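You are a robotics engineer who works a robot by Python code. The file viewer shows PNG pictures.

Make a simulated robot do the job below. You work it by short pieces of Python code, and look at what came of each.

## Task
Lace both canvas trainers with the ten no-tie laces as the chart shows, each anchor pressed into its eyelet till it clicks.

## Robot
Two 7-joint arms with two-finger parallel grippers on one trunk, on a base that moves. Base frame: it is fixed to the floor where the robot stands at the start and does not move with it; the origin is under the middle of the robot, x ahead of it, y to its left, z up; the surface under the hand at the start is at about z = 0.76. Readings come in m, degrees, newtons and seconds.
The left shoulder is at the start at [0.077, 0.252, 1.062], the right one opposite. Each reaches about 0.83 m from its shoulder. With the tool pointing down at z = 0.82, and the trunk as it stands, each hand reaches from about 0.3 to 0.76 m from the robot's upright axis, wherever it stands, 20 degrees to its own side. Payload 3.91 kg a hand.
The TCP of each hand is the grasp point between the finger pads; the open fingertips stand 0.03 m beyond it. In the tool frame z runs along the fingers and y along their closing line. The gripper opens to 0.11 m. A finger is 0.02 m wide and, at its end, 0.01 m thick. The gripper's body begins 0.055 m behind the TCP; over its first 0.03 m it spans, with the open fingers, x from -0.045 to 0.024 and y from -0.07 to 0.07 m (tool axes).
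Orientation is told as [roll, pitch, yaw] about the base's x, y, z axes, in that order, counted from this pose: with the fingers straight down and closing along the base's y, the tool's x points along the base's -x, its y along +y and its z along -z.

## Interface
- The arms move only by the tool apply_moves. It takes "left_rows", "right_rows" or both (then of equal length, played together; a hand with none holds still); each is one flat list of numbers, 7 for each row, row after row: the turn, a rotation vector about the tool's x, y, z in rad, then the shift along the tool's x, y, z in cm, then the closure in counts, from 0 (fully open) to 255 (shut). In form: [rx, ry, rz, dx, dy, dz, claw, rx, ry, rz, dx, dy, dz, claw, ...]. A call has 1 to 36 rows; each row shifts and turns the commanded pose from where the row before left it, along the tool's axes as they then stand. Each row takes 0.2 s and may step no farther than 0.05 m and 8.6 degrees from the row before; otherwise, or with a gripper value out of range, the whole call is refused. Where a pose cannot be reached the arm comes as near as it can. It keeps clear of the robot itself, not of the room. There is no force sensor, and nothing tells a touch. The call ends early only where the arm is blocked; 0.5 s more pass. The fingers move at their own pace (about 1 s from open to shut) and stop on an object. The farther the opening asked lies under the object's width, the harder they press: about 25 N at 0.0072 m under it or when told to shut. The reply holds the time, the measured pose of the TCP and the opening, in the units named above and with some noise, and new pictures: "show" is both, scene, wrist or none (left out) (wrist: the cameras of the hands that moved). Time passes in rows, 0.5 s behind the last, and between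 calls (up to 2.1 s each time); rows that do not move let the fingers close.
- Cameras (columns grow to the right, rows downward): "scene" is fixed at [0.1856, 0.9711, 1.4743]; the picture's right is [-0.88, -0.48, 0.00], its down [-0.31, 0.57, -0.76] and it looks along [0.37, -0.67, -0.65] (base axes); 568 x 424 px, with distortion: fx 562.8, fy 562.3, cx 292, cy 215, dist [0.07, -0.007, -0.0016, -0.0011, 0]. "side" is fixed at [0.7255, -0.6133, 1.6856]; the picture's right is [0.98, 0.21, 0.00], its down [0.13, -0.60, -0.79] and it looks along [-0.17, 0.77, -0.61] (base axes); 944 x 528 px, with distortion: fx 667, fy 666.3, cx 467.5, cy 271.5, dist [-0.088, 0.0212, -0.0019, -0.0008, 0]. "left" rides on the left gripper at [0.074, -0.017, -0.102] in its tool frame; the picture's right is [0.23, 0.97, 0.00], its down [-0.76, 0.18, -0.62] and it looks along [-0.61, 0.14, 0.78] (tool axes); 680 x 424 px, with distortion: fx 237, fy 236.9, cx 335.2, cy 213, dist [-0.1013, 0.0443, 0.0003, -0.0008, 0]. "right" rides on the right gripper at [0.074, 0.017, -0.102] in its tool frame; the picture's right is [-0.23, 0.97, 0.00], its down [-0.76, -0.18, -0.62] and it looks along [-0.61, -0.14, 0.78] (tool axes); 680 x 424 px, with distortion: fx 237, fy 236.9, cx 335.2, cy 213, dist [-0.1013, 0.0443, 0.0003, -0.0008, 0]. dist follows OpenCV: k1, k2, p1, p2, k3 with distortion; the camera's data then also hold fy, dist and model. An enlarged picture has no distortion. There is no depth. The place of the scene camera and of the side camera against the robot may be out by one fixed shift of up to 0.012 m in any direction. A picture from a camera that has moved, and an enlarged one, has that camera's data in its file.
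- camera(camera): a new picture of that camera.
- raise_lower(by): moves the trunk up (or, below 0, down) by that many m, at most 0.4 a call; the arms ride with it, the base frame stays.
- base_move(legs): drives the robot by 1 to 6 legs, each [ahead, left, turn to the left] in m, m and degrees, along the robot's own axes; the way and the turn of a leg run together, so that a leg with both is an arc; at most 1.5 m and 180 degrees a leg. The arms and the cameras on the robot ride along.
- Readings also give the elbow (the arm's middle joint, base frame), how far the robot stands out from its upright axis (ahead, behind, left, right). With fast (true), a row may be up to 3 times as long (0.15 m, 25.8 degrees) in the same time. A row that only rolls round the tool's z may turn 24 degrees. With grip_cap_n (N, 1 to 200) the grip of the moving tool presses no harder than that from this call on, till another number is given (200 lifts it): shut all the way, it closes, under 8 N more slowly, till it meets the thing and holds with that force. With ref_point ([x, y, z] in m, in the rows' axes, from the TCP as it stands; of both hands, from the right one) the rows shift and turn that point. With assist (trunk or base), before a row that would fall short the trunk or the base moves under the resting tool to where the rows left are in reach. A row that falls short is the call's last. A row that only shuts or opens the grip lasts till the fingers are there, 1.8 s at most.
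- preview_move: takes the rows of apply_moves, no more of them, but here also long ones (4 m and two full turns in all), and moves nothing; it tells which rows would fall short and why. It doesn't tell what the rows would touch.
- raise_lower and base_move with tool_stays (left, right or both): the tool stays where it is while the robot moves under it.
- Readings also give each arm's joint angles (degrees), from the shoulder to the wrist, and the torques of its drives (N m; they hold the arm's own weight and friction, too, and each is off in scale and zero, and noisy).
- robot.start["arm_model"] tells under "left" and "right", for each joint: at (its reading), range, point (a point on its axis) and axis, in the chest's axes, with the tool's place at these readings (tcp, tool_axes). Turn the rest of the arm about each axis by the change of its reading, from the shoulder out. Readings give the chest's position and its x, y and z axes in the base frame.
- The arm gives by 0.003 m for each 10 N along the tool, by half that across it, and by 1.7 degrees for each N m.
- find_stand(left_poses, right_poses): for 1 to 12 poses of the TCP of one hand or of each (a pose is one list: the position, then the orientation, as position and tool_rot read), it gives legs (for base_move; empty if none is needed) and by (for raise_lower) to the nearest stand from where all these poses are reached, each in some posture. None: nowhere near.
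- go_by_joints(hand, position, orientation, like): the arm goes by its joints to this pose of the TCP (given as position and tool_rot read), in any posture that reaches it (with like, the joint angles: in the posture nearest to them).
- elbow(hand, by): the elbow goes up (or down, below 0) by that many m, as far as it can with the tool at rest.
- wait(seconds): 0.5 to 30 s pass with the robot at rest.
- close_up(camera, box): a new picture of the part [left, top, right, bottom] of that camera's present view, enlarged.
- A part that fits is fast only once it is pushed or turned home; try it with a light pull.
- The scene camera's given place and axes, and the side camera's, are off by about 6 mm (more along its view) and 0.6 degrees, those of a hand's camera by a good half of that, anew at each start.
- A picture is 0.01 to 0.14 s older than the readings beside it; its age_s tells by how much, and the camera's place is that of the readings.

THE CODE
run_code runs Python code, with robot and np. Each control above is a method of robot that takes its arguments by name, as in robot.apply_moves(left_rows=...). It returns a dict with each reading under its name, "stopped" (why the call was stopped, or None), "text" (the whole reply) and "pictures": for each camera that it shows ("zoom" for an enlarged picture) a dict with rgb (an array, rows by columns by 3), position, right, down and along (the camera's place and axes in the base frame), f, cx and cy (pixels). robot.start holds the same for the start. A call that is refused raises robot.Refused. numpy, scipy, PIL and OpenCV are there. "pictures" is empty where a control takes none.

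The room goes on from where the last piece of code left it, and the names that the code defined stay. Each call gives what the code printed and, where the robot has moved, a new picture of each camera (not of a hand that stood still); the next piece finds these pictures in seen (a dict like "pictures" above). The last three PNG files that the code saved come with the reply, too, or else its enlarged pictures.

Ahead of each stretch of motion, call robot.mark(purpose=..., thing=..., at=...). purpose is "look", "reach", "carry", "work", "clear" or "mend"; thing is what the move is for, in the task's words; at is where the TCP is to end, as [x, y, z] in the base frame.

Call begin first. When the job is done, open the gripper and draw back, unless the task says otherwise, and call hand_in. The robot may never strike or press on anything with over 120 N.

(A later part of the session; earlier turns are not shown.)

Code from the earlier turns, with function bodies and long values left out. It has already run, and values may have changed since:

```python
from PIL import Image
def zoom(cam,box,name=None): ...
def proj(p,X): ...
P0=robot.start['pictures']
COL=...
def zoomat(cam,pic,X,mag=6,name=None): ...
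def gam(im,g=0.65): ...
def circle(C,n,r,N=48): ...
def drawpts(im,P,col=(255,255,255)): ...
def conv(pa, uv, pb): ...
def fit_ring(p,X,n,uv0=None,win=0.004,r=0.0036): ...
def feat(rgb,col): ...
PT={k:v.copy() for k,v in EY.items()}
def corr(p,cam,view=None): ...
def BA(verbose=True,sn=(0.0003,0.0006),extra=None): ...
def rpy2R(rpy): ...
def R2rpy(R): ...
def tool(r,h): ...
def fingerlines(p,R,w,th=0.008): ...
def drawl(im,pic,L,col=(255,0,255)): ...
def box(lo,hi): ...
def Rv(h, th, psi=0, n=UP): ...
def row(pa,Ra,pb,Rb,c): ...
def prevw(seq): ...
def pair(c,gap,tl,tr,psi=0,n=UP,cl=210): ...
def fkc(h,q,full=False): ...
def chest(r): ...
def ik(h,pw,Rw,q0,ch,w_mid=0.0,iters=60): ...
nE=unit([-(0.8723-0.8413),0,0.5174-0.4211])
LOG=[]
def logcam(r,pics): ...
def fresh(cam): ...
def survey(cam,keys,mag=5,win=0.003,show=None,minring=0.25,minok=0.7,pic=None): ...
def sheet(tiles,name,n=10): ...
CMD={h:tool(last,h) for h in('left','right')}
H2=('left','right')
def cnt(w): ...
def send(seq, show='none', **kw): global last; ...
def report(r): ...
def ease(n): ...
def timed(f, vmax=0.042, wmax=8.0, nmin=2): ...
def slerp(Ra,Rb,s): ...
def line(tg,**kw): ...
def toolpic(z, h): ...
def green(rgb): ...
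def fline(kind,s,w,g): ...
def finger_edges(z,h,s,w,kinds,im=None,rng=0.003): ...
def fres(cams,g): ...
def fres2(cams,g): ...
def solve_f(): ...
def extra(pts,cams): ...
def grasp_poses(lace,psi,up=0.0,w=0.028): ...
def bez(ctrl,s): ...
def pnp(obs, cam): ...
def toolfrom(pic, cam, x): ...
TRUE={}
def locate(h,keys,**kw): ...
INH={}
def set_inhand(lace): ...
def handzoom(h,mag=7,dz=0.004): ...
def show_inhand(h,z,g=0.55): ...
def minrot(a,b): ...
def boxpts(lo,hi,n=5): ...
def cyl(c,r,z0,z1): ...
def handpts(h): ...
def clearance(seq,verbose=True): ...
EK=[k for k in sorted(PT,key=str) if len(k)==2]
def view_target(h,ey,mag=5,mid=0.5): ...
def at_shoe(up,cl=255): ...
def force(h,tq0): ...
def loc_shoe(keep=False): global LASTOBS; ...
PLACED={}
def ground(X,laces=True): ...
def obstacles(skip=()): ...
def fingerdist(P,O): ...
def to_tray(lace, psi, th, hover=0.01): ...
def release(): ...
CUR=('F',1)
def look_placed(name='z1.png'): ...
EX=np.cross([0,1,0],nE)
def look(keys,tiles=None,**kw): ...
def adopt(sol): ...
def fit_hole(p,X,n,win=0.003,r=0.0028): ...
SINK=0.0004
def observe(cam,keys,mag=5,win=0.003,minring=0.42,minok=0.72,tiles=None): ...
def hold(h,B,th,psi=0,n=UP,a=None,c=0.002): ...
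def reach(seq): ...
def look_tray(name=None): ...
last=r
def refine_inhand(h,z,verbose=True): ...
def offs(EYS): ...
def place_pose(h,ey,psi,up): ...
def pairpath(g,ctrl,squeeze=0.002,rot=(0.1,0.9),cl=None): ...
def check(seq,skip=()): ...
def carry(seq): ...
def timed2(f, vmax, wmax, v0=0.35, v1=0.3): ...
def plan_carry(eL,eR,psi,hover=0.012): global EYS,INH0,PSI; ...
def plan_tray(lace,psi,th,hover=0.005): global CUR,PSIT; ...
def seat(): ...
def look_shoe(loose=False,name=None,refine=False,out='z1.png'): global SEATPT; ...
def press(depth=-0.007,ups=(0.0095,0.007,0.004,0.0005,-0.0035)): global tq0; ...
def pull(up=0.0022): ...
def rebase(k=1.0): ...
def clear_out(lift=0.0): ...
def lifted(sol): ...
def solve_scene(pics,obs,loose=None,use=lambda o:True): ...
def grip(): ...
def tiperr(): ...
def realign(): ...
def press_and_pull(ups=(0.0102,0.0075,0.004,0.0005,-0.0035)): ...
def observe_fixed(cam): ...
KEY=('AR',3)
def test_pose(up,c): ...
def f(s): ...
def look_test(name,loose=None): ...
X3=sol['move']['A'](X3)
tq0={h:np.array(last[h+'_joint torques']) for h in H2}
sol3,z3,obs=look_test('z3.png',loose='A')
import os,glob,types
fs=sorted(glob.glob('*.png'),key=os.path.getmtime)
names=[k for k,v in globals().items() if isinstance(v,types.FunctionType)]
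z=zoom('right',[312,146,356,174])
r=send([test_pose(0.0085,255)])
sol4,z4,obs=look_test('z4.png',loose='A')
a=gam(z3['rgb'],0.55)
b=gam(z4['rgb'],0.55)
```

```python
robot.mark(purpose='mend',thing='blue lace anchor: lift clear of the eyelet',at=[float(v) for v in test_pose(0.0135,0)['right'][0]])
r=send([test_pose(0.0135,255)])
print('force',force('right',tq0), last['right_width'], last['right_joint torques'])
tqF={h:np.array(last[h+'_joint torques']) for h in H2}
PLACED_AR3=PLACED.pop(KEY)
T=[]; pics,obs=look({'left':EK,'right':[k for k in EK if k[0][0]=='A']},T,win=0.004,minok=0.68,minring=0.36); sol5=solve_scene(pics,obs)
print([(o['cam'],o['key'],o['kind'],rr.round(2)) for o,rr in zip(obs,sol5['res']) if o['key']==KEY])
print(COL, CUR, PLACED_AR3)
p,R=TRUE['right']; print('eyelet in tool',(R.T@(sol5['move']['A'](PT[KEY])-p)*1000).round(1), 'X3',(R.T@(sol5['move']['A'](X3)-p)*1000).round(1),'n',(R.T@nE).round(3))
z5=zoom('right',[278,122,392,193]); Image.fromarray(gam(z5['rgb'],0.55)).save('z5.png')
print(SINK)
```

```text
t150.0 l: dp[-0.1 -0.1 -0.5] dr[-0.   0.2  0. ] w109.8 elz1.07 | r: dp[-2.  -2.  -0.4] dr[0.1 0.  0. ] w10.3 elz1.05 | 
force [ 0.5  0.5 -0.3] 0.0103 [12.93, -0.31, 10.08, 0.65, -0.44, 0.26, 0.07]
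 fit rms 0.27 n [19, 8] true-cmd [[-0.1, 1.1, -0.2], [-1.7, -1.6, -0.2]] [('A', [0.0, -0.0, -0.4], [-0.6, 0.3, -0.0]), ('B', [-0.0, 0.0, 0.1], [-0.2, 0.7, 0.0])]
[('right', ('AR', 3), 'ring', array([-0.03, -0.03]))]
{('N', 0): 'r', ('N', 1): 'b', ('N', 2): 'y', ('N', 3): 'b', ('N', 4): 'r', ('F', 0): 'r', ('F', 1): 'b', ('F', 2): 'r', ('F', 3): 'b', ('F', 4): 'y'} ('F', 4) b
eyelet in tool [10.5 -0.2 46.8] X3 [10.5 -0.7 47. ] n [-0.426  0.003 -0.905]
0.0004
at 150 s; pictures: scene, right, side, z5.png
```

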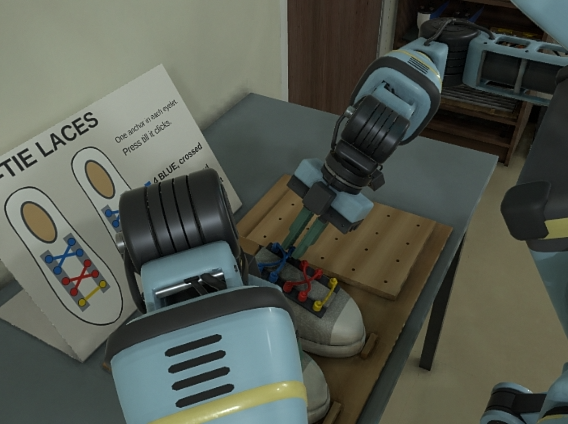

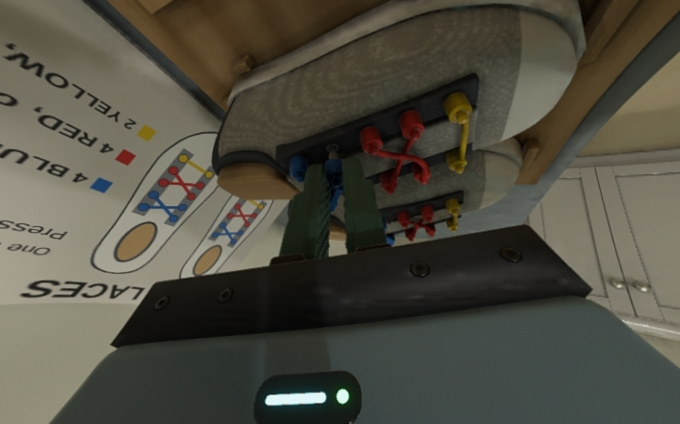

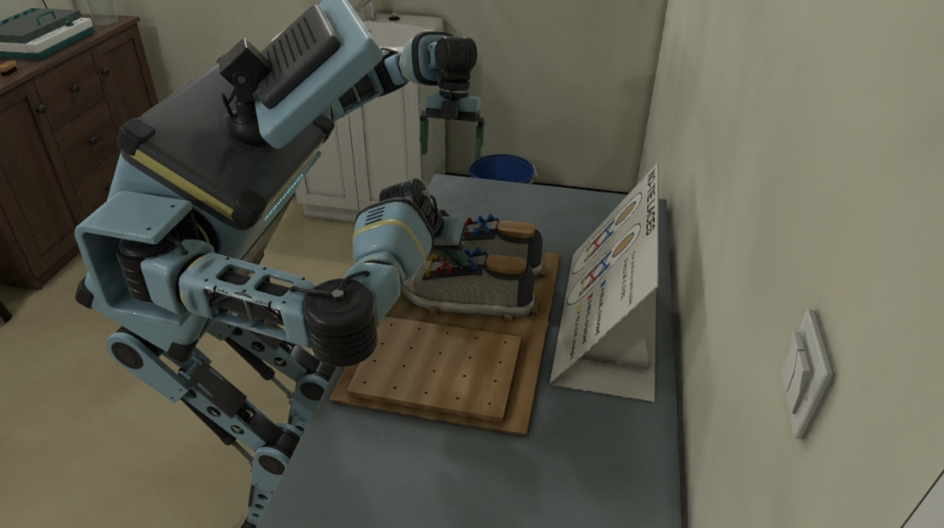

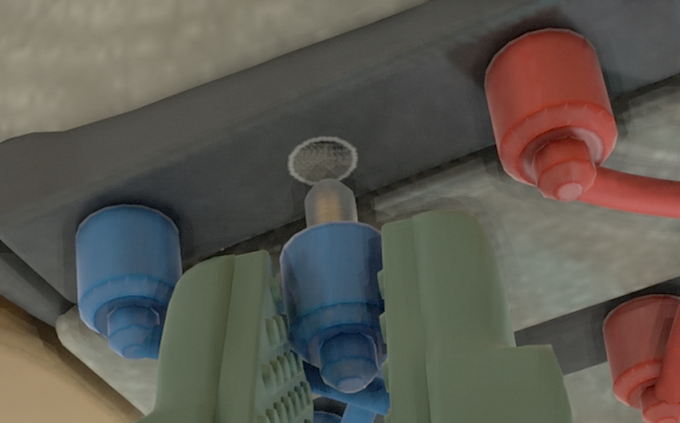

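```python
adopt(sol5); X3=sol5['move']['A'](X3)
CUR=('N',1)
p,R=TRUE['right']
INH0['right']=(np.array([0.0056,-0.0007,0.0352]),R.T@nE); INH['right']=INH0['right']
B,ax=INH['right']; E=R.T@(PT[KEY]-p)
z=zoomat('right',toolpic(P0['right'],'right'),(B+ax*0.017+E)/2,6)
refine_inhand('right',z)
im=show_inhand('right',z); drawpts(im,proj(toolpic(z,'right'),circle(E,R.T@nE,0.0046,16)),(0,255,255)); Image.fromarray(im).save('z6.png')
def off1():
    p,R=TRUE['right']; B,ax=INH['right']; d=p+R@B-PT[KEY]; t=d-R@ax*0.006
    print(f'  head vs eyelet along {d@EX*1000:.1f} across {d[1]*1000:.1f} up {d@nE*1000:.1f} | pin tip along {t@EX*1000:.1f} across {t[1]*1000:.1f} tilt {np.degrees(np.arccos(min(1,(R@ax)@nE))):.1f}')
off1()
```

```text
inhand right edges 35 shift [-0.7  1.1 -0.3] tilts [-0.4 -0.7] at [ 4.9  0.3 34.9]
  head vs eyelet along -0.4 across 0.1 up 13.1 | pin tip along -0.4 across 0.2 tilt 0.8
at 150 s; pictures: z6.png
```

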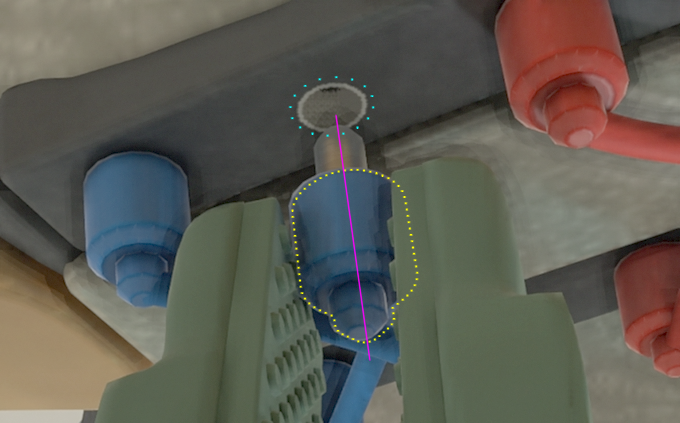

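```python
p,R=TRUE['right']; B,ax=INH['right']; d=p+R@B-PT[KEY]
BASEP=CMD['right'][0]-d; BASER=CMD['right'][1].copy()
def rp(u,c=255): return {'right':(BASEP+nE*u,BASER,c)}
def look1(name,loose='A'):
    pics,obs=look({'left':EK,'right':[k for k in EK if k[0][0]=='A' and k!=KEY]},None,win=0.004,minok=0.68); sol=solve_scene(pics,obs,loose=loose,use=lambda o:o['key']!=KEY)
    p,R=TRUE['right']; En=sol['move']['A'](PT[KEY]); E=R.T@(En-p)
    B,ax=INH['right']
    z=zoomat('right',toolpic(P0['right'],'right'),B+ax*0.007,6); refine_inhand('right',z)
    B,ax=INH['right']; d=p+R@B-En
    print(f'  eyelet in tool {(E*1000).round(1)}; head vs eyelet along {d@EX*1000:.1f} across {d[1]*1000:.1f} up {d@nE*1000:.1f}; eyelet lifted {(En-PT[KEY])@nE*1000:.1f}; force',force('right',tqF),'w',last['right_width'])
    z=zoom('right',[278,132,392,203]); Image.fromarray(gam(z['rgb'],0.55)).save(name); return sol,z
PLACED[KEY]=PLACED_AR3
robot.mark(purpose='work',thing='anchor of the blue lace: press home',at=[float(v) for v in rp(0)['right'][0]])
r=send([rp(u) for u in (0.0105,0.0075,0.004,0.0005,-0.0035,-0.007,-0.010)])
solP,zP=look1('zP.png')
```

```text
t151.8 l: dp[-1.5  0.4  0.6] dr[-0.   0.1  0.1] w109.8 elz1.07 | r: dp[-4.  -0.8  8.3] dr[ 0.6 -0.2  0.4] w10.7 elz1.04 | 
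 fit rms 0.24 n [19, 6] true-cmd [[-0.8, 0.8, 0.8], [-4.0, -1.3, 7.6]] [('A', [0.5, 0.4, -0.2], [0.8, -0.4, -0.7]), ('B', [-0.0, 0.0, 0.0], [0.6, 0.5, 0.0])]
  inhand right edges 36 shift [-0.9  0.9 -0.4] tilts [-0.4  1. ] at [ 4.7  0.3 34.8]
  eyelet in tool [ 5.7 -0.  34.1]; head vs eyelet along -0.1 across 1.2 up -0.2; eyelet lifted -1.3; force [  3.3   3.6 -18.1] w 0.0107
at 152 s; pictures: scene, right, side, zP.png
```

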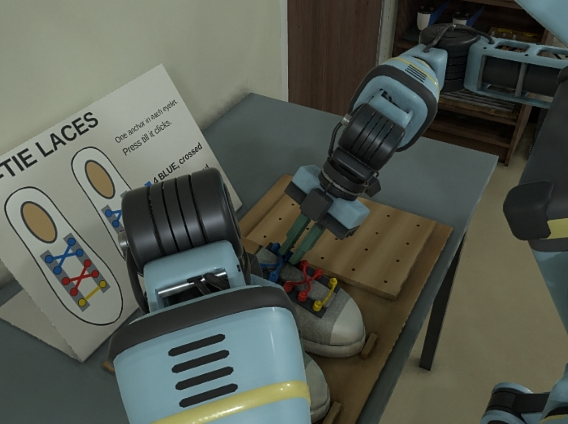

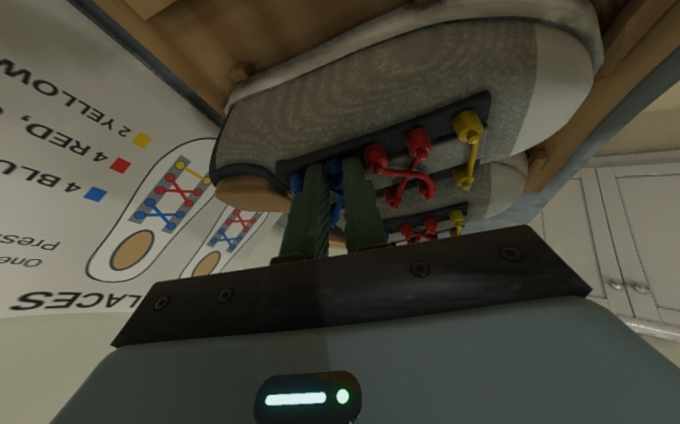

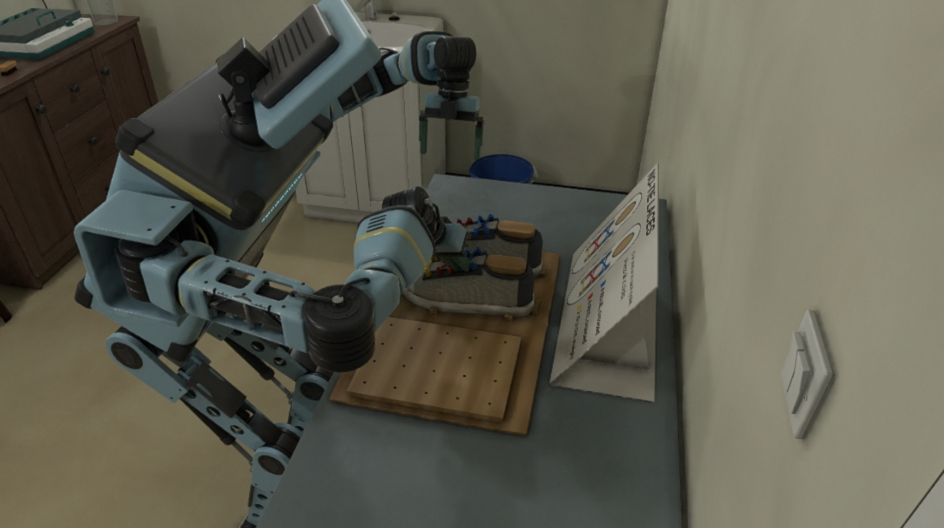

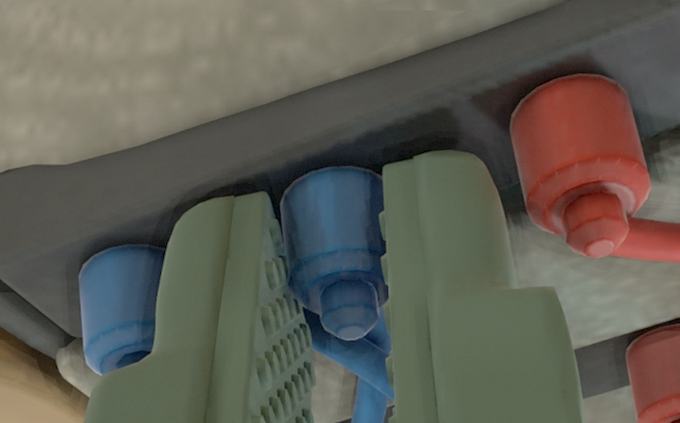

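```python
robot.mark(purpose='work',thing='anchor of the blue lace: light pull',at=[float(v) for v in rp(0.003)['right'][0]])
r=send([rp(u) for u in (-0.003,0.001,0.003)])
solQ,zQ=look1('zQ.png')
Image.fromarray(np.vstack([gam(zP['rgb'],0.55),gam(zQ['rgb'],0.55)])).save('zPQ.png')
```

```text
t152.6 l: dp[-0.3  1.1  0.9] dr[-0.1  0.2  0. ] w109.8 elz1.07 | r: dp[ 0.3 -0.8 -1.8] dr[0.  0.4 0.1] w10.6 elz1.05 | 
 fit rms 0.23 n [19, 6] true-cmd [[0.4, 0.8, -0.4], [0.5, -1.2, -3.7]] [('A', [-0.4, 0.3, 0.4], [1.0, -1.7, -0.7]), ('B', [-0.0, 0.0, -0.0], [0.0, -0.1, 0.0])]
  inhand right edges 33 shift [-1.   0.9 -0.5] tilts [-1.   1.1] at [ 4.5  0.3 34.8]
  eyelet in tool [ 6.4 -0.1 34.2]; head vs eyelet along -0.1 across 2.1 up 0.2; eyelet lifted -1.0; force [3.5 1.  3.8] w 0.0106
at 153 s; pictures: scene, side, zQ.png, zPQ.png
```

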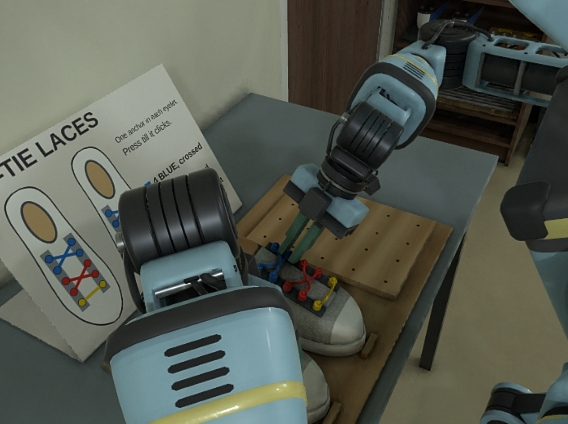

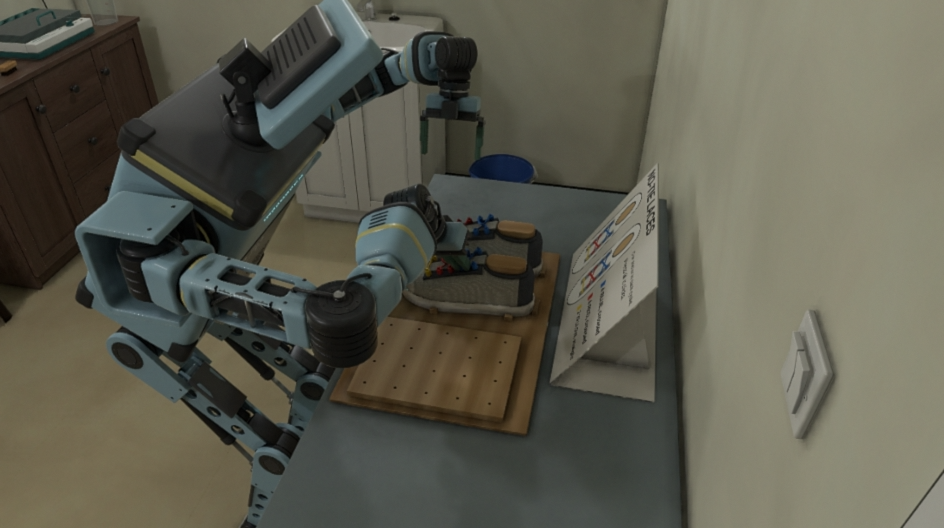

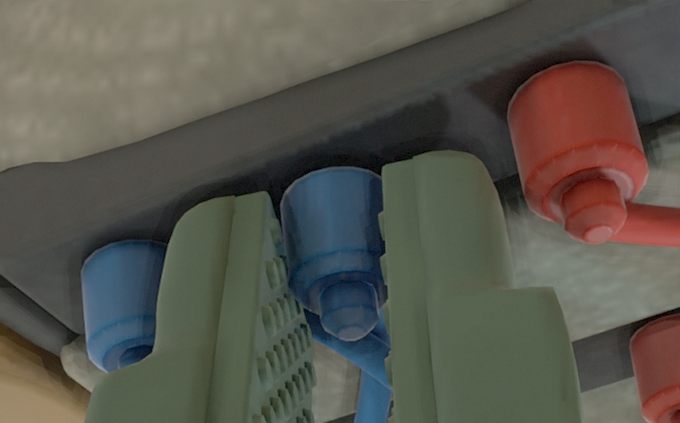

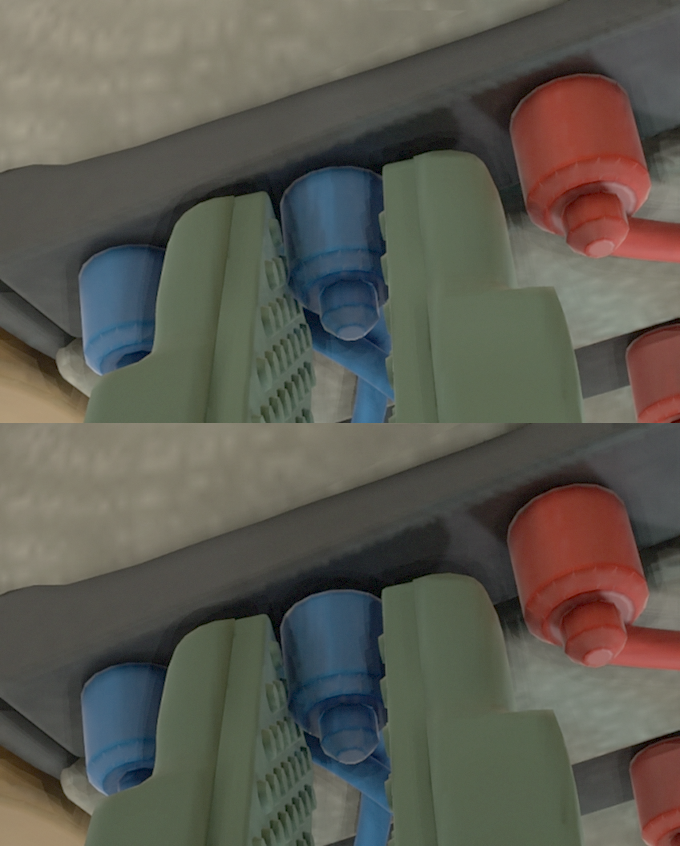

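```python
robot.mark(purpose='work',thing='anchor of the blue lace: light pull',at=[float(v) for v in rp(0.0055)['right'][0]])
r=send([rp(0.0055)])
solR,zR=look1('zR.png')
Image.fromarray(np.vstack([gam(zQ['rgb'],0.55),gam(zR['rgb'],0.55)])).save('zQR.png')
```

```text
t153.1 l: dp[-0.3  1.2  0.8] dr[-0.1  0.1  0.1] w109.8 elz1.07 | r: dp[ 0.9 -0.7 -3.6] dr[0.1 0.4 0.2] w10.6 elz1.05 | 
 fit rms 0.23 n [19, 6] true-cmd [[0.3, 0.9, -0.4], [0.6, -1.3, -3.6]] [('A', [-0.3, 0.3, 0.4], [0.8, -1.4, -0.3]), ('B', [-0.0, 0.0, -0.0], [-0.0, -0.2, 0.0])]
  inhand right edges 37 shift [-1.   0.9 -0.5] tilts [-1.   0.5] at [ 4.5  0.2 34.8]
  eyelet in tool [ 7.   0.  36.2]; head vs eyelet along 0.2 across 1.7 up 2.4; eyelet lifted -0.5; force [ 5.  -0.4  4.7] w 0.0106
at 153 s; pictures: scene, side, zR.png, zQR.png
```

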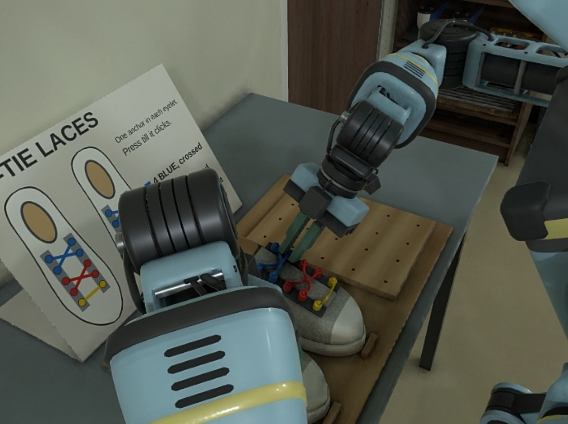

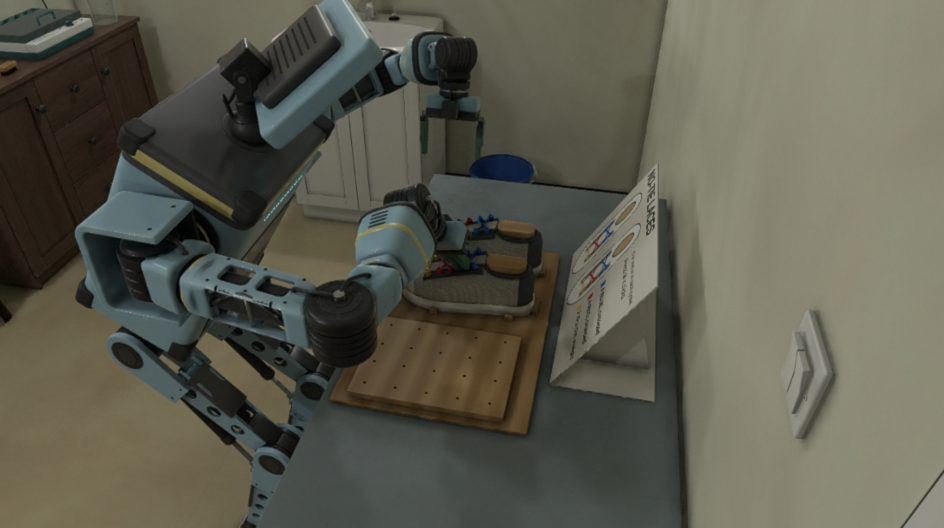

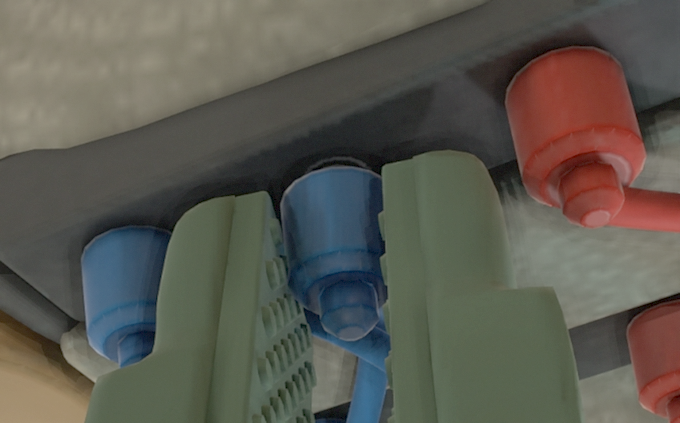

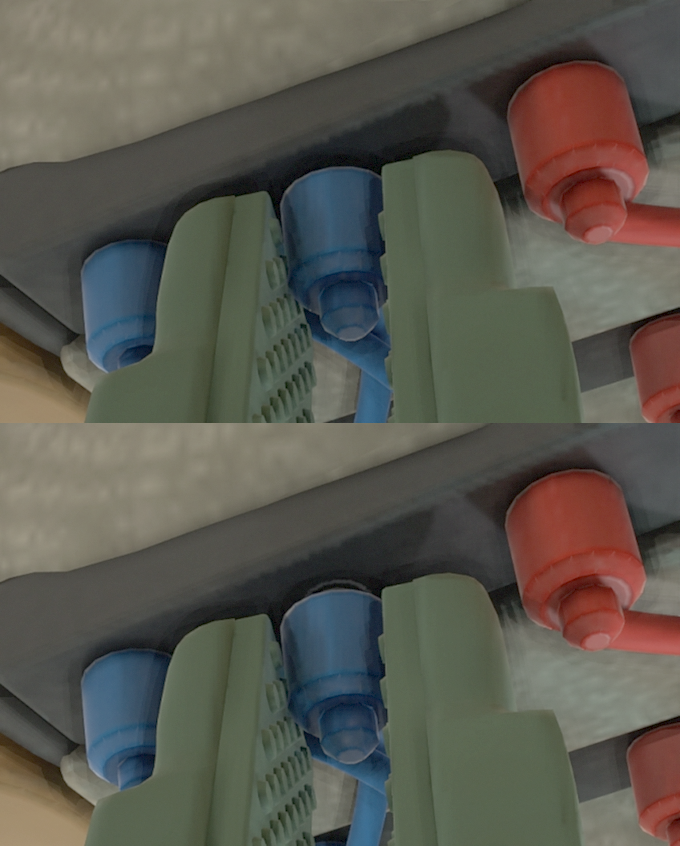

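```python
robot.mark(purpose='work',thing='anchor of the blue lace: press home',at=[float(v) for v in rp(0.0)['right'][0]])
r=send([rp(0.0015)])
solS,zS=look1('zS.png')
Image.fromarray(np.vstack([gam(zR['rgb'],0.55),gam(zS['rgb'],0.55)])).save('zRS.png')
```

```text
t153.5 l: dp[-0.8  0.9  1. ] dr[-0.1  0.1  0.1] w109.8 elz1.07 | r: dp[-0.4 -0.9  0.1] dr[0.2 0.5 0.5] w10.1 elz1.05 | 
 fit rms 0.23 n [19, 6] true-cmd [[-0.2, 0.7, -0.2], [-0.7, -1.2, -0.3]] [('A', [-0.2, 0.3, 0.3], [0.7, -1.5, -0.5]), ('B', [-0.0, 0.0, -0.0], [-0.1, -0.1, 0.0])]
  inhand right edges 36 shift [-1.   0.9 -0.5] tilts [-0.6  0.9] at [ 4.5  0.3 34.7]
  eyelet in tool [ 7.2 -0.1 35.9]; head vs eyelet along 0.0 across 2.0 up 2.2; eyelet lifted -0.8; force [ 5.8 -0.3  0.5] w 0.0101
at 154 s; pictures: scene, side, zS.png, zRS.png
```

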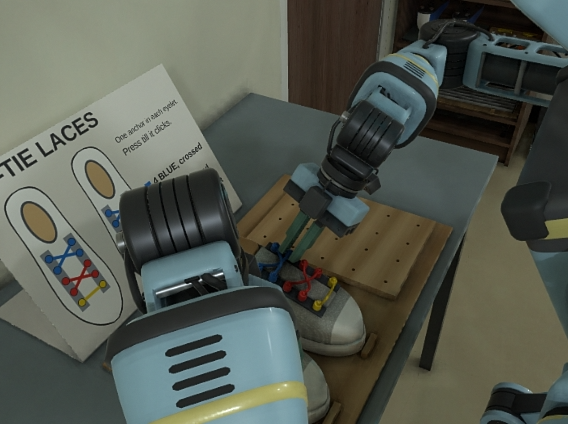

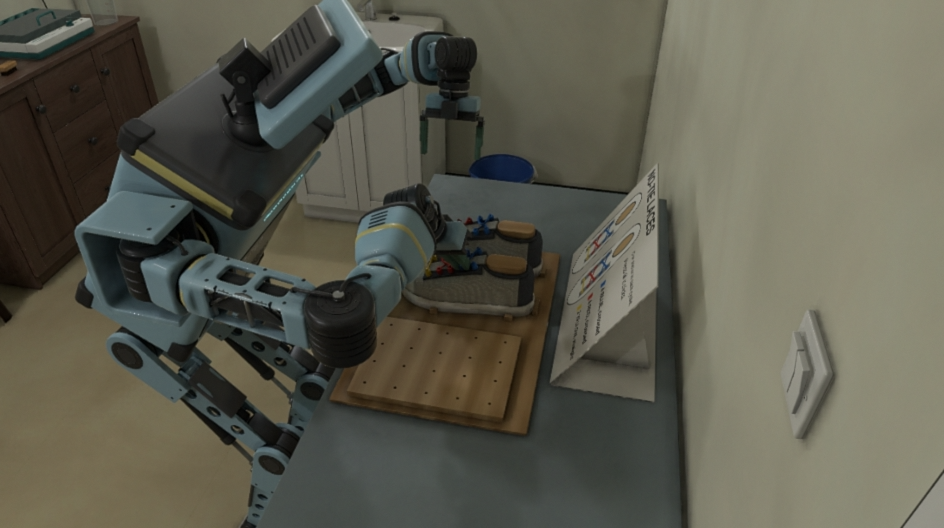

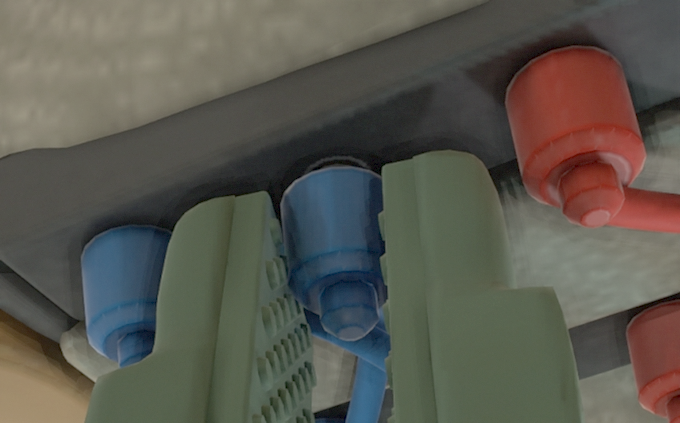

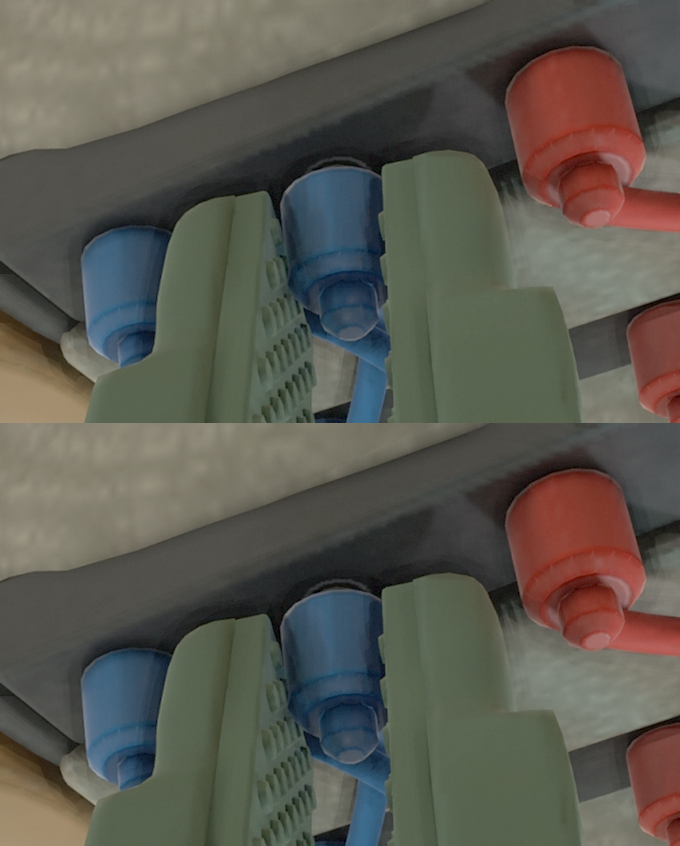

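```python
robot.mark(purpose='mend',thing='blue lace anchor: lift clear of the eyelet',at=[float(v) for v in rp(0.013)['right'][0]])
r=send([rp(u) for u in (0.006,0.0105,0.013)])
def look_clear(name):
    global BASEP,tqF
    print('force',force('right',tqF)); tqF={h:np.array(last[h+'_joint torques']) for h in H2}
    PLACED.pop(KEY,None)
    pics,obs=look({'left':EK,'right':[k for k in EK if k[0][0]=='A']},None,win=0.004,minok=0.68,minring=0.36); s=solve_scene(pics,obs); adopt(s)
    print([(o['cam'],o['key'],o['kind'],rr.round(2)) for o,rr in zip(obs,s['res']) if o['key']==KEY])
    PLACED[KEY]='b'
    p,R=TRUE['right']; B,ax=INH['right']; E=R.T@(PT[KEY]-p)
    z=zoomat('right',toolpic(P0['right'],'right'),(B+ax*0.017+E)/2,6); refine_inhand('right',z)
    im=show_inhand('right',z); drawpts(im,proj(toolpic(z,'right'),circle(E,R.T@nE,0.0046,16)),(0,255,255)); Image.fromarray(im).save(name)
    off1()
    B,ax=INH['right']; d=p+R@B-PT[KEY]; old=BASEP.copy(); BASEP=CMD['right'][0]-d; print('base shift',((BASEP-old)*1000).round(1))
look_clear('z7.png')
```

```text
t154.4 l: dp[-0.2  1.   0.7] dr[-0.1  0.2  0. ] w109.8 elz1.07 | r: dp[ 1.1 -2.1  0.2] dr[0.2 0.1 0.2] w10.1 elz1.05 | 
force [-0.5 -1.   0.9]
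 fit rms 0.30 n [19, 8] true-cmd [[0.8, 1.1, -0.5], [0.9, -1.1, 0.6]] [('A', [0.0, -0.0, 0.3], [1.1, -0.9, -0.0]), ('B', [-0.0, 0.0, -0.0], [0.5, 0.2, 0.0])]
[('right', ('AR', 3), 'ring', array([-0.03, -0.06]))]
  inhand right edges 36 shift [-1.   0.6 -0.4] tilts [-3.  -0.9] at [ 4.3 -0.2 35. ]
  head vs eyelet along 2.3 across 1.7 up 13.5 | pin tip along 2.5 across 2.0 tilt 3.2
base shift [-2.  -1.7 -1.2]
at 155 s; pictures: scene, right, side, z7.png
```

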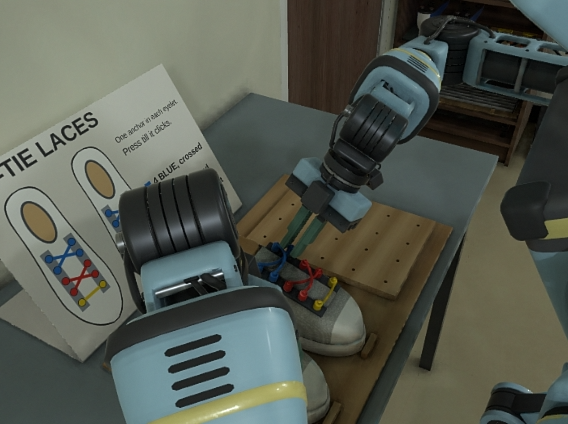

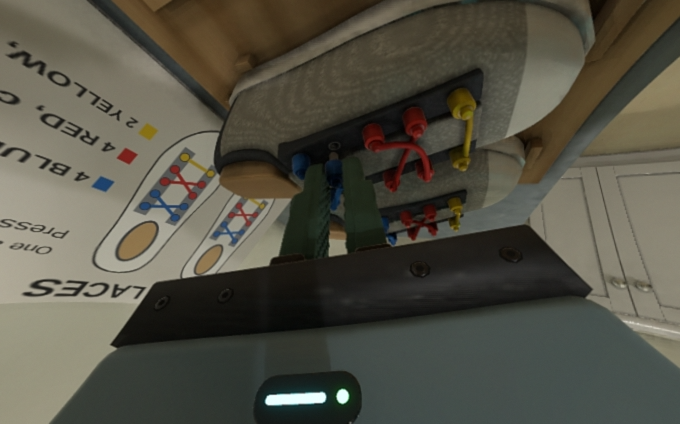

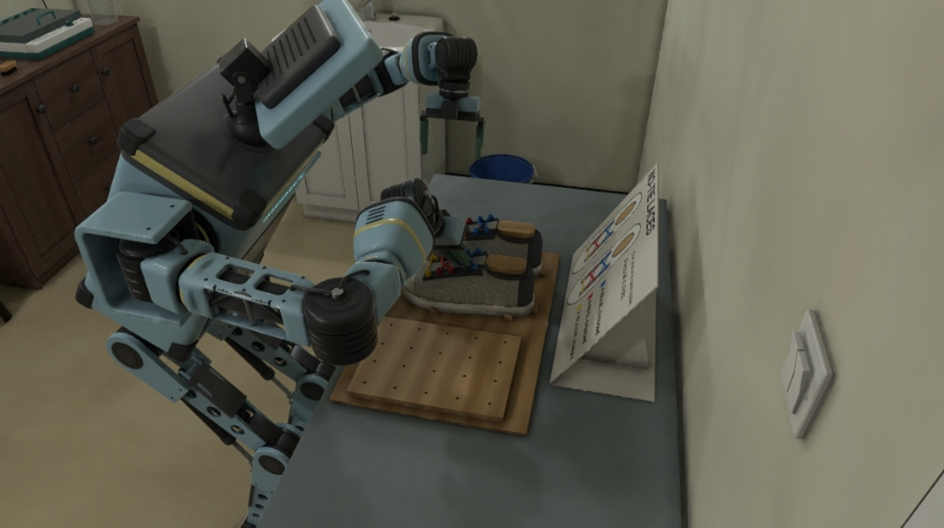

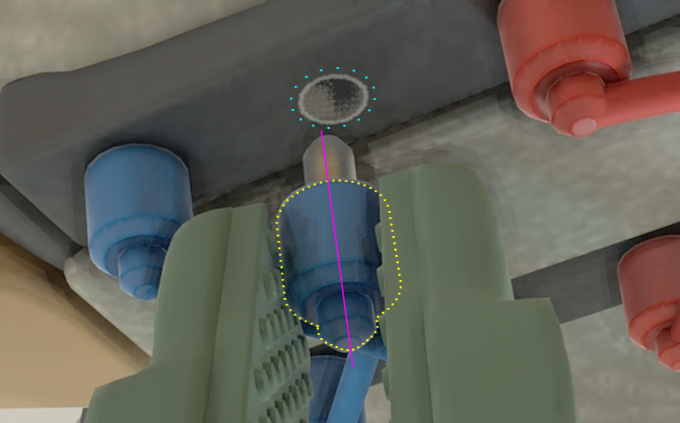

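```python
robot.mark(purpose='work',thing='anchor of the blue lace: press home',at=[float(v) for v in rp(0)['right'][0]])
r=send([rp(u) for u in (0.0125,0.011,0.008,0.004,0.0,-0.005,-0.011,-0.016)])
solP,zP=look1('zP.png')
```

```text
t156.4 l: dp[-1.1 -0.4  1.7] dr[-0.1 -0.1  0.1] w109.8 elz1.07 | r: dp[-3.9 -1.1 14.9] dr[ 1.1 -0.5  0.5] w10.5 elz1.05 | 
 fit rms 0.22 n [19, 6] true-cmd [[-1.9, 0.2, 0.8], [-3.4, -1.8, 12.4]] [('A', [0.4, 0.1, -0.1], [0.0, -2.1, -1.4]), ('B', [-0.0, 0.0, -0.1], [-0.2, -0.5, 0.0])]
  inhand right edges 36 shift [-1.3  0.5 -0.5] tilts [-2.7 -0.4] at [ 4.  -0.3 34.8]
  eyelet in tool [ 5.3 -0.3 32.7]; head vs eyelet along 0.4 across 2.1 up -1.4; eyelet lifted -1.6; force [ -0.7   2.1 -25.2] w 0.0105
at 156 s; pictures: scene, right, side, zP.png
```

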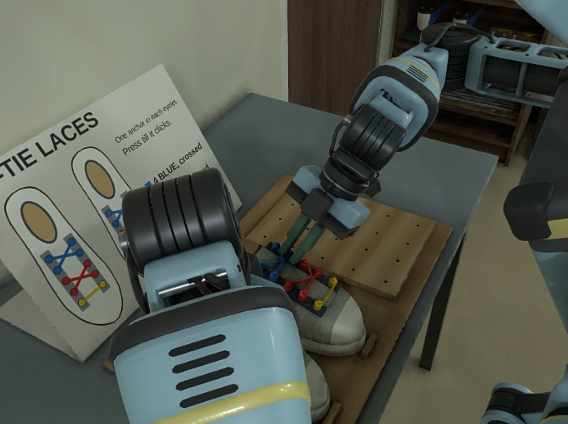

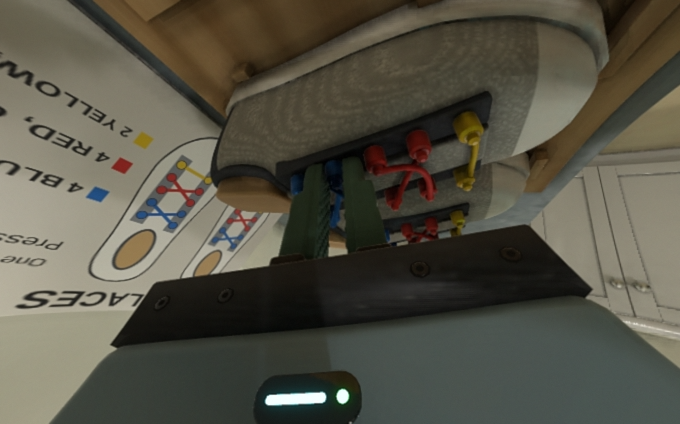

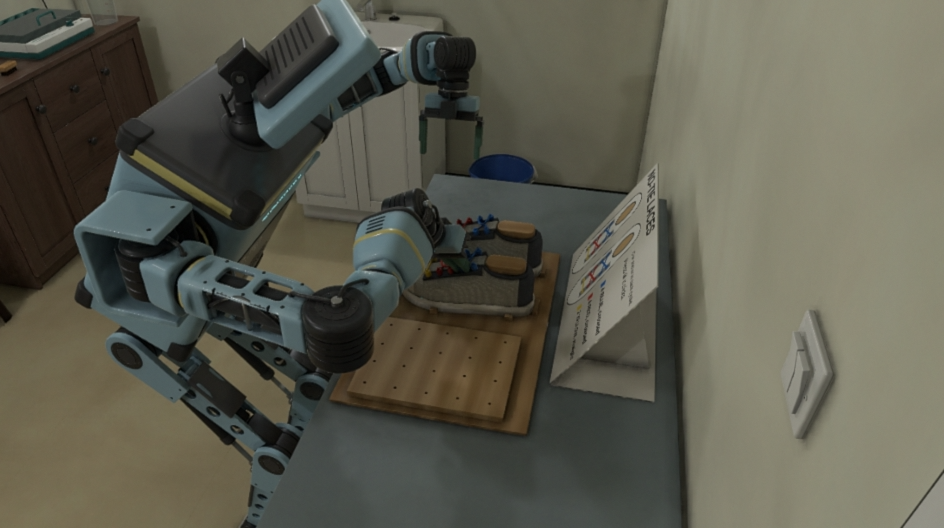

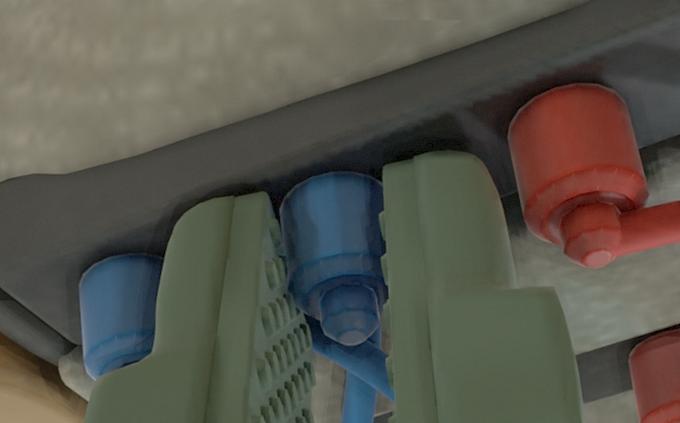

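```python
robot.mark(purpose='work',thing='anchor of the blue lace: light pull',at=[float(v) for v in rp(0.002)['right'][0]])
r=send([rp(u) for u in (-0.008,-0.002,0.002)])
solQ,zQ=look1('zQ.png')
Image.fromarray(np.vstack([gam(zP['rgb'],0.55),gam(zQ['rgb'],0.55)])).save('zPQ.png')
```

```text
t157.4 l: dp[ 2.  -0.   0.6] dr[-0.1  0.2 -0.1] w109.8 elz1.07 | r: dp[ 1.  -1.4 -0.1] dr[ 0.3 -0.1  0.1] w10.4 elz1.04 | 
 fit rms 0.23 n [19, 6] true-cmd [[0.8, 1.1, -0.1], [1.4, -1.1, -2.0]] [('A', [0.5, 0.2, 0.0], [-0.3, -1.0, -0.9]), ('B', [-0.0, 0.0, -0.0], [-0.4, -0.1, 0.0])]
  inhand right edges 27 shift [-1.   0.2 -0.5] tilts [-2.  -3.2] at [ 4.4 -0.9 34.8]
  eyelet in tool [ 5.5 -0.2 35. ]; head vs eyelet along 0.9 across 0.8 up 0.6; eyelet lifted -1.0; force [-2.2 -1.8  2.6] w 0.0104
at 157 s; pictures: scene, side, zQ.png, zPQ.png
```

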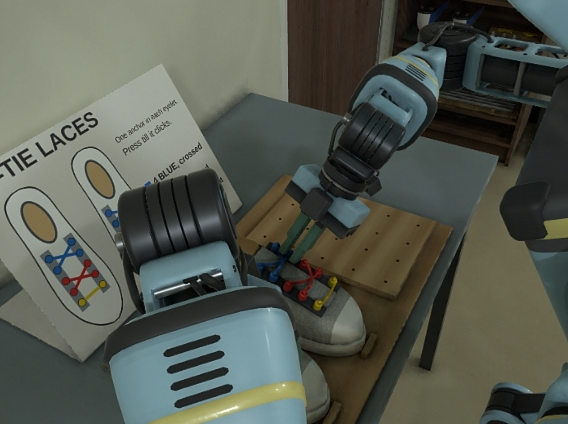

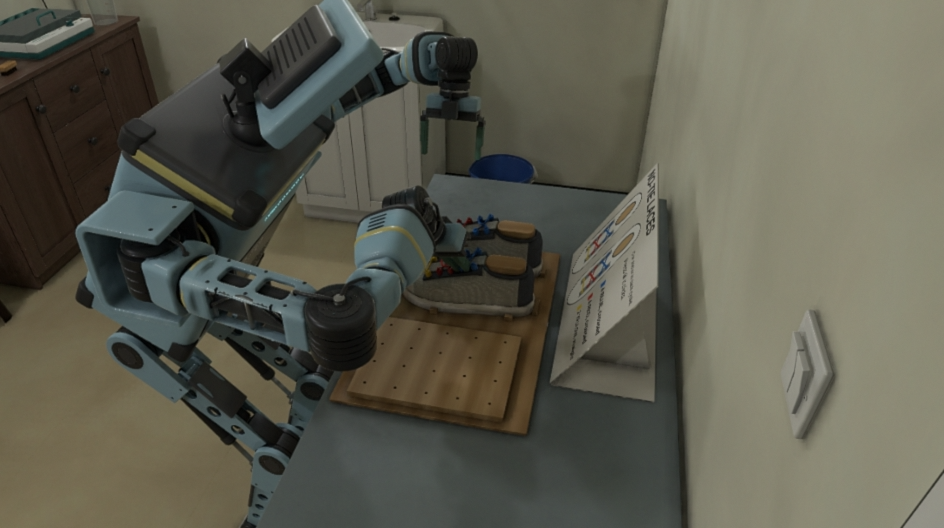

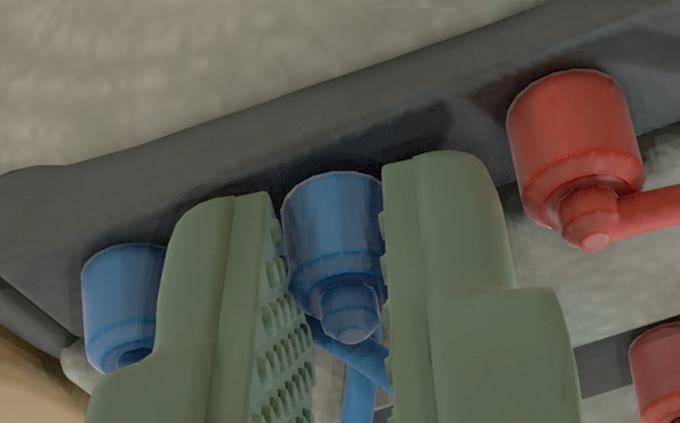

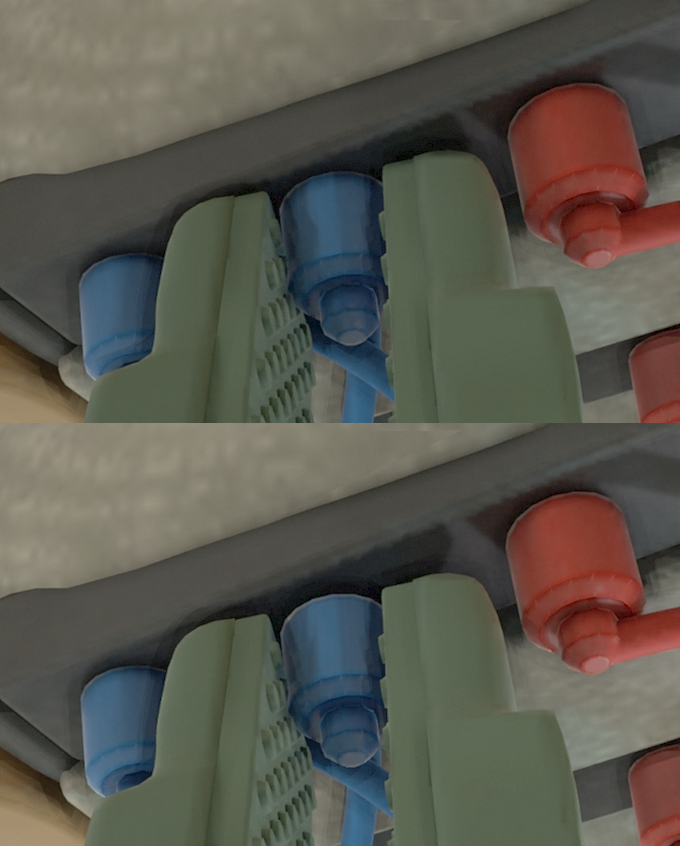

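```python
robot.mark(purpose='work',thing='anchor of the blue lace: light pull',at=[float(v) for v in rp(0.004)['right'][0]])
r=send([rp(0.004)])
solR,zR=look1('zR.png')
Image.fromarray(np.vstack([gam(zQ['rgb'],0.55),gam(zR['rgb'],0.55)])).save('zQR.png')
```

```text
t158.1 l: dp[ 2.1 -0.3  0.5] dr[-0.1  0.2 -0.1] w109.8 elz1.07 | r: dp[ 1.5 -1.3 -1.9] dr[0.  0.  0.1] w10.4 elz1.05 | 
 fit rms 0.23 n [19, 6] true-cmd [[1.1, 0.8, -0.0], [1.7, -1.2, -1.9]] [('A', [0.5, 0.3, 0.0], [-0.1, -0.6, -0.4]), ('B', [-0.0, 0.0, -0.0], [-0.1, -0.2, 0.0])]
  inhand right edges 26 shift [-1.   0.1 -0.5] tilts [-1.9 -3.3] at [ 4.4 -1.  34.8]
  eyelet in tool [ 5.5 -0.  36.6]; head vs eyelet along 1.1 across 0.0 up 2.1; eyelet lifted -0.7; force [-2.8 -0.7  3.9] w 0.0104
at 158 s; pictures: scene, side, zR.png, zQR.png
```

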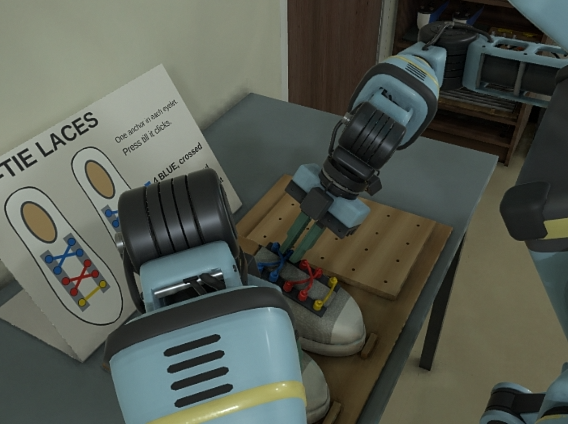

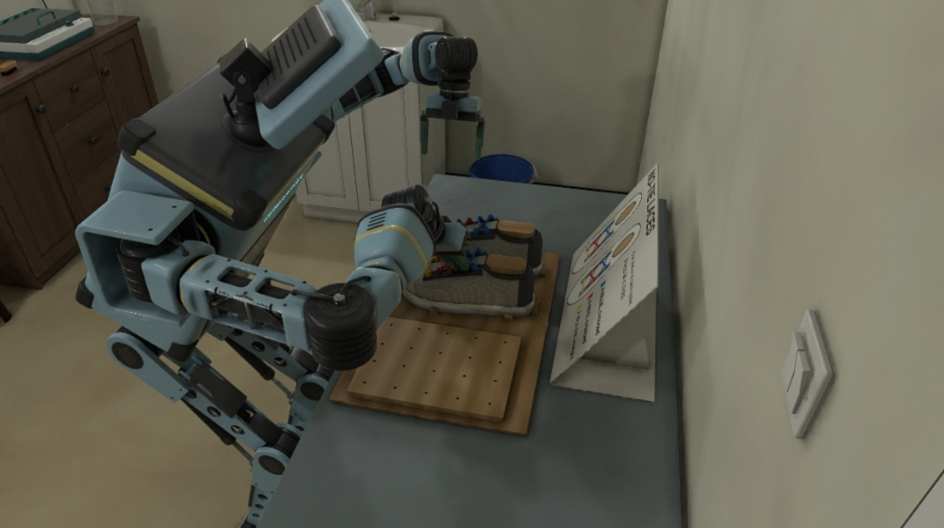

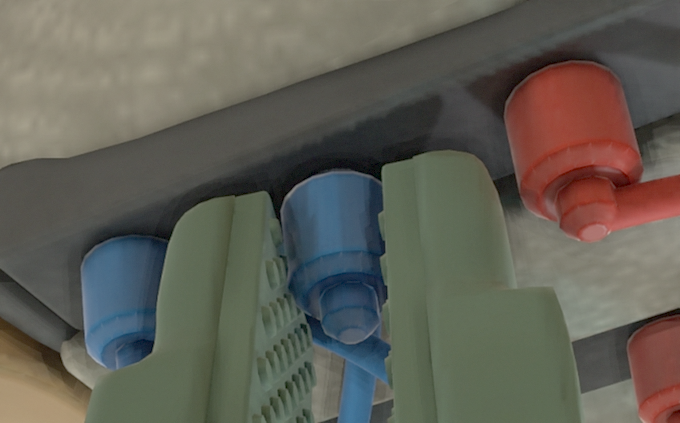

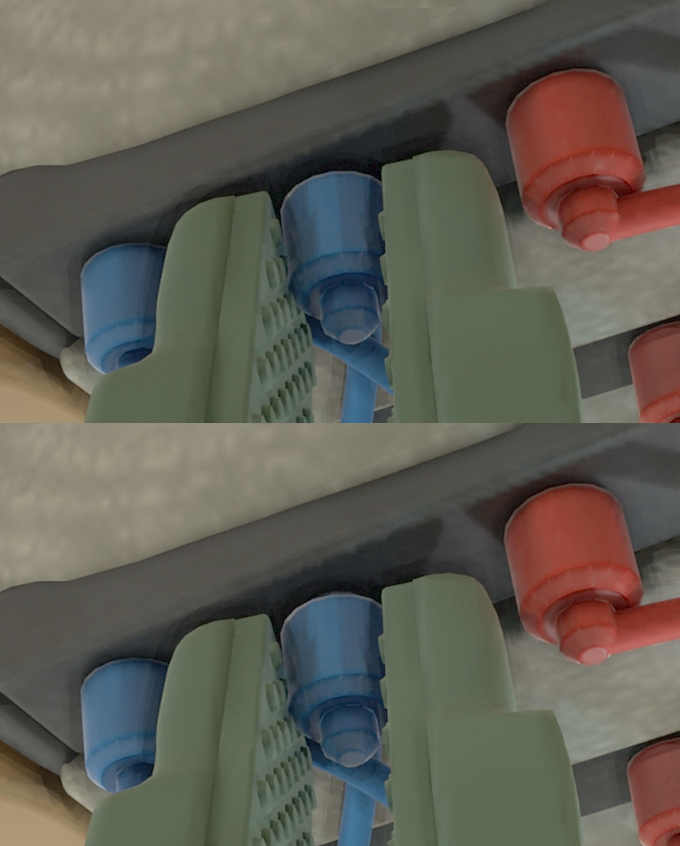

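```python
robot.mark(purpose='mend',thing='blue lace anchor: lift clear of the eyelet',at=[float(v) for v in rp(0.018)['right'][0]])
r=send([rp(u) for u in (0.009,0.015,0.018)])
look_clear('z7.png')
```

```text
t159.0 l: dp[ 1.6 -0.3  0.6] dr[-0.1  0.2 -0.1] w109.8 elz1.07 | r: dp[-1.2 -1.3 -0.7] dr[0.  0.  0.1] w10.7 elz1.05 | 
force [ 0.4  1.2 -1.7]
 fit rms 0.29 n [19, 8] true-cmd [[1.0, 0.9, 0.2], [-0.6, -0.8, -0.3]] [('A', [0.0, -0.0, -0.2], [-0.6, -0.5, -0.0]), ('B', [-0.0, 0.0, 0.0], [0.4, -0.2, 0.0])]
[('right', ('AR', 3), 'ring', array([-0.01, -0.04]))]
  inhand right edges 24 shift [-0.9 -0.2 -0.6] tilts [-0.8 -3.7] at [ 4.6 -1.3 34.7]
  head vs eyelet along -0.0 across 0.1 up 17.6 | pin tip along 0.4 across 0.1 tilt 4.0
base shift [-0.1 -0.1  0.3]
at 159 s; pictures: scene, right, side, z7.png
```

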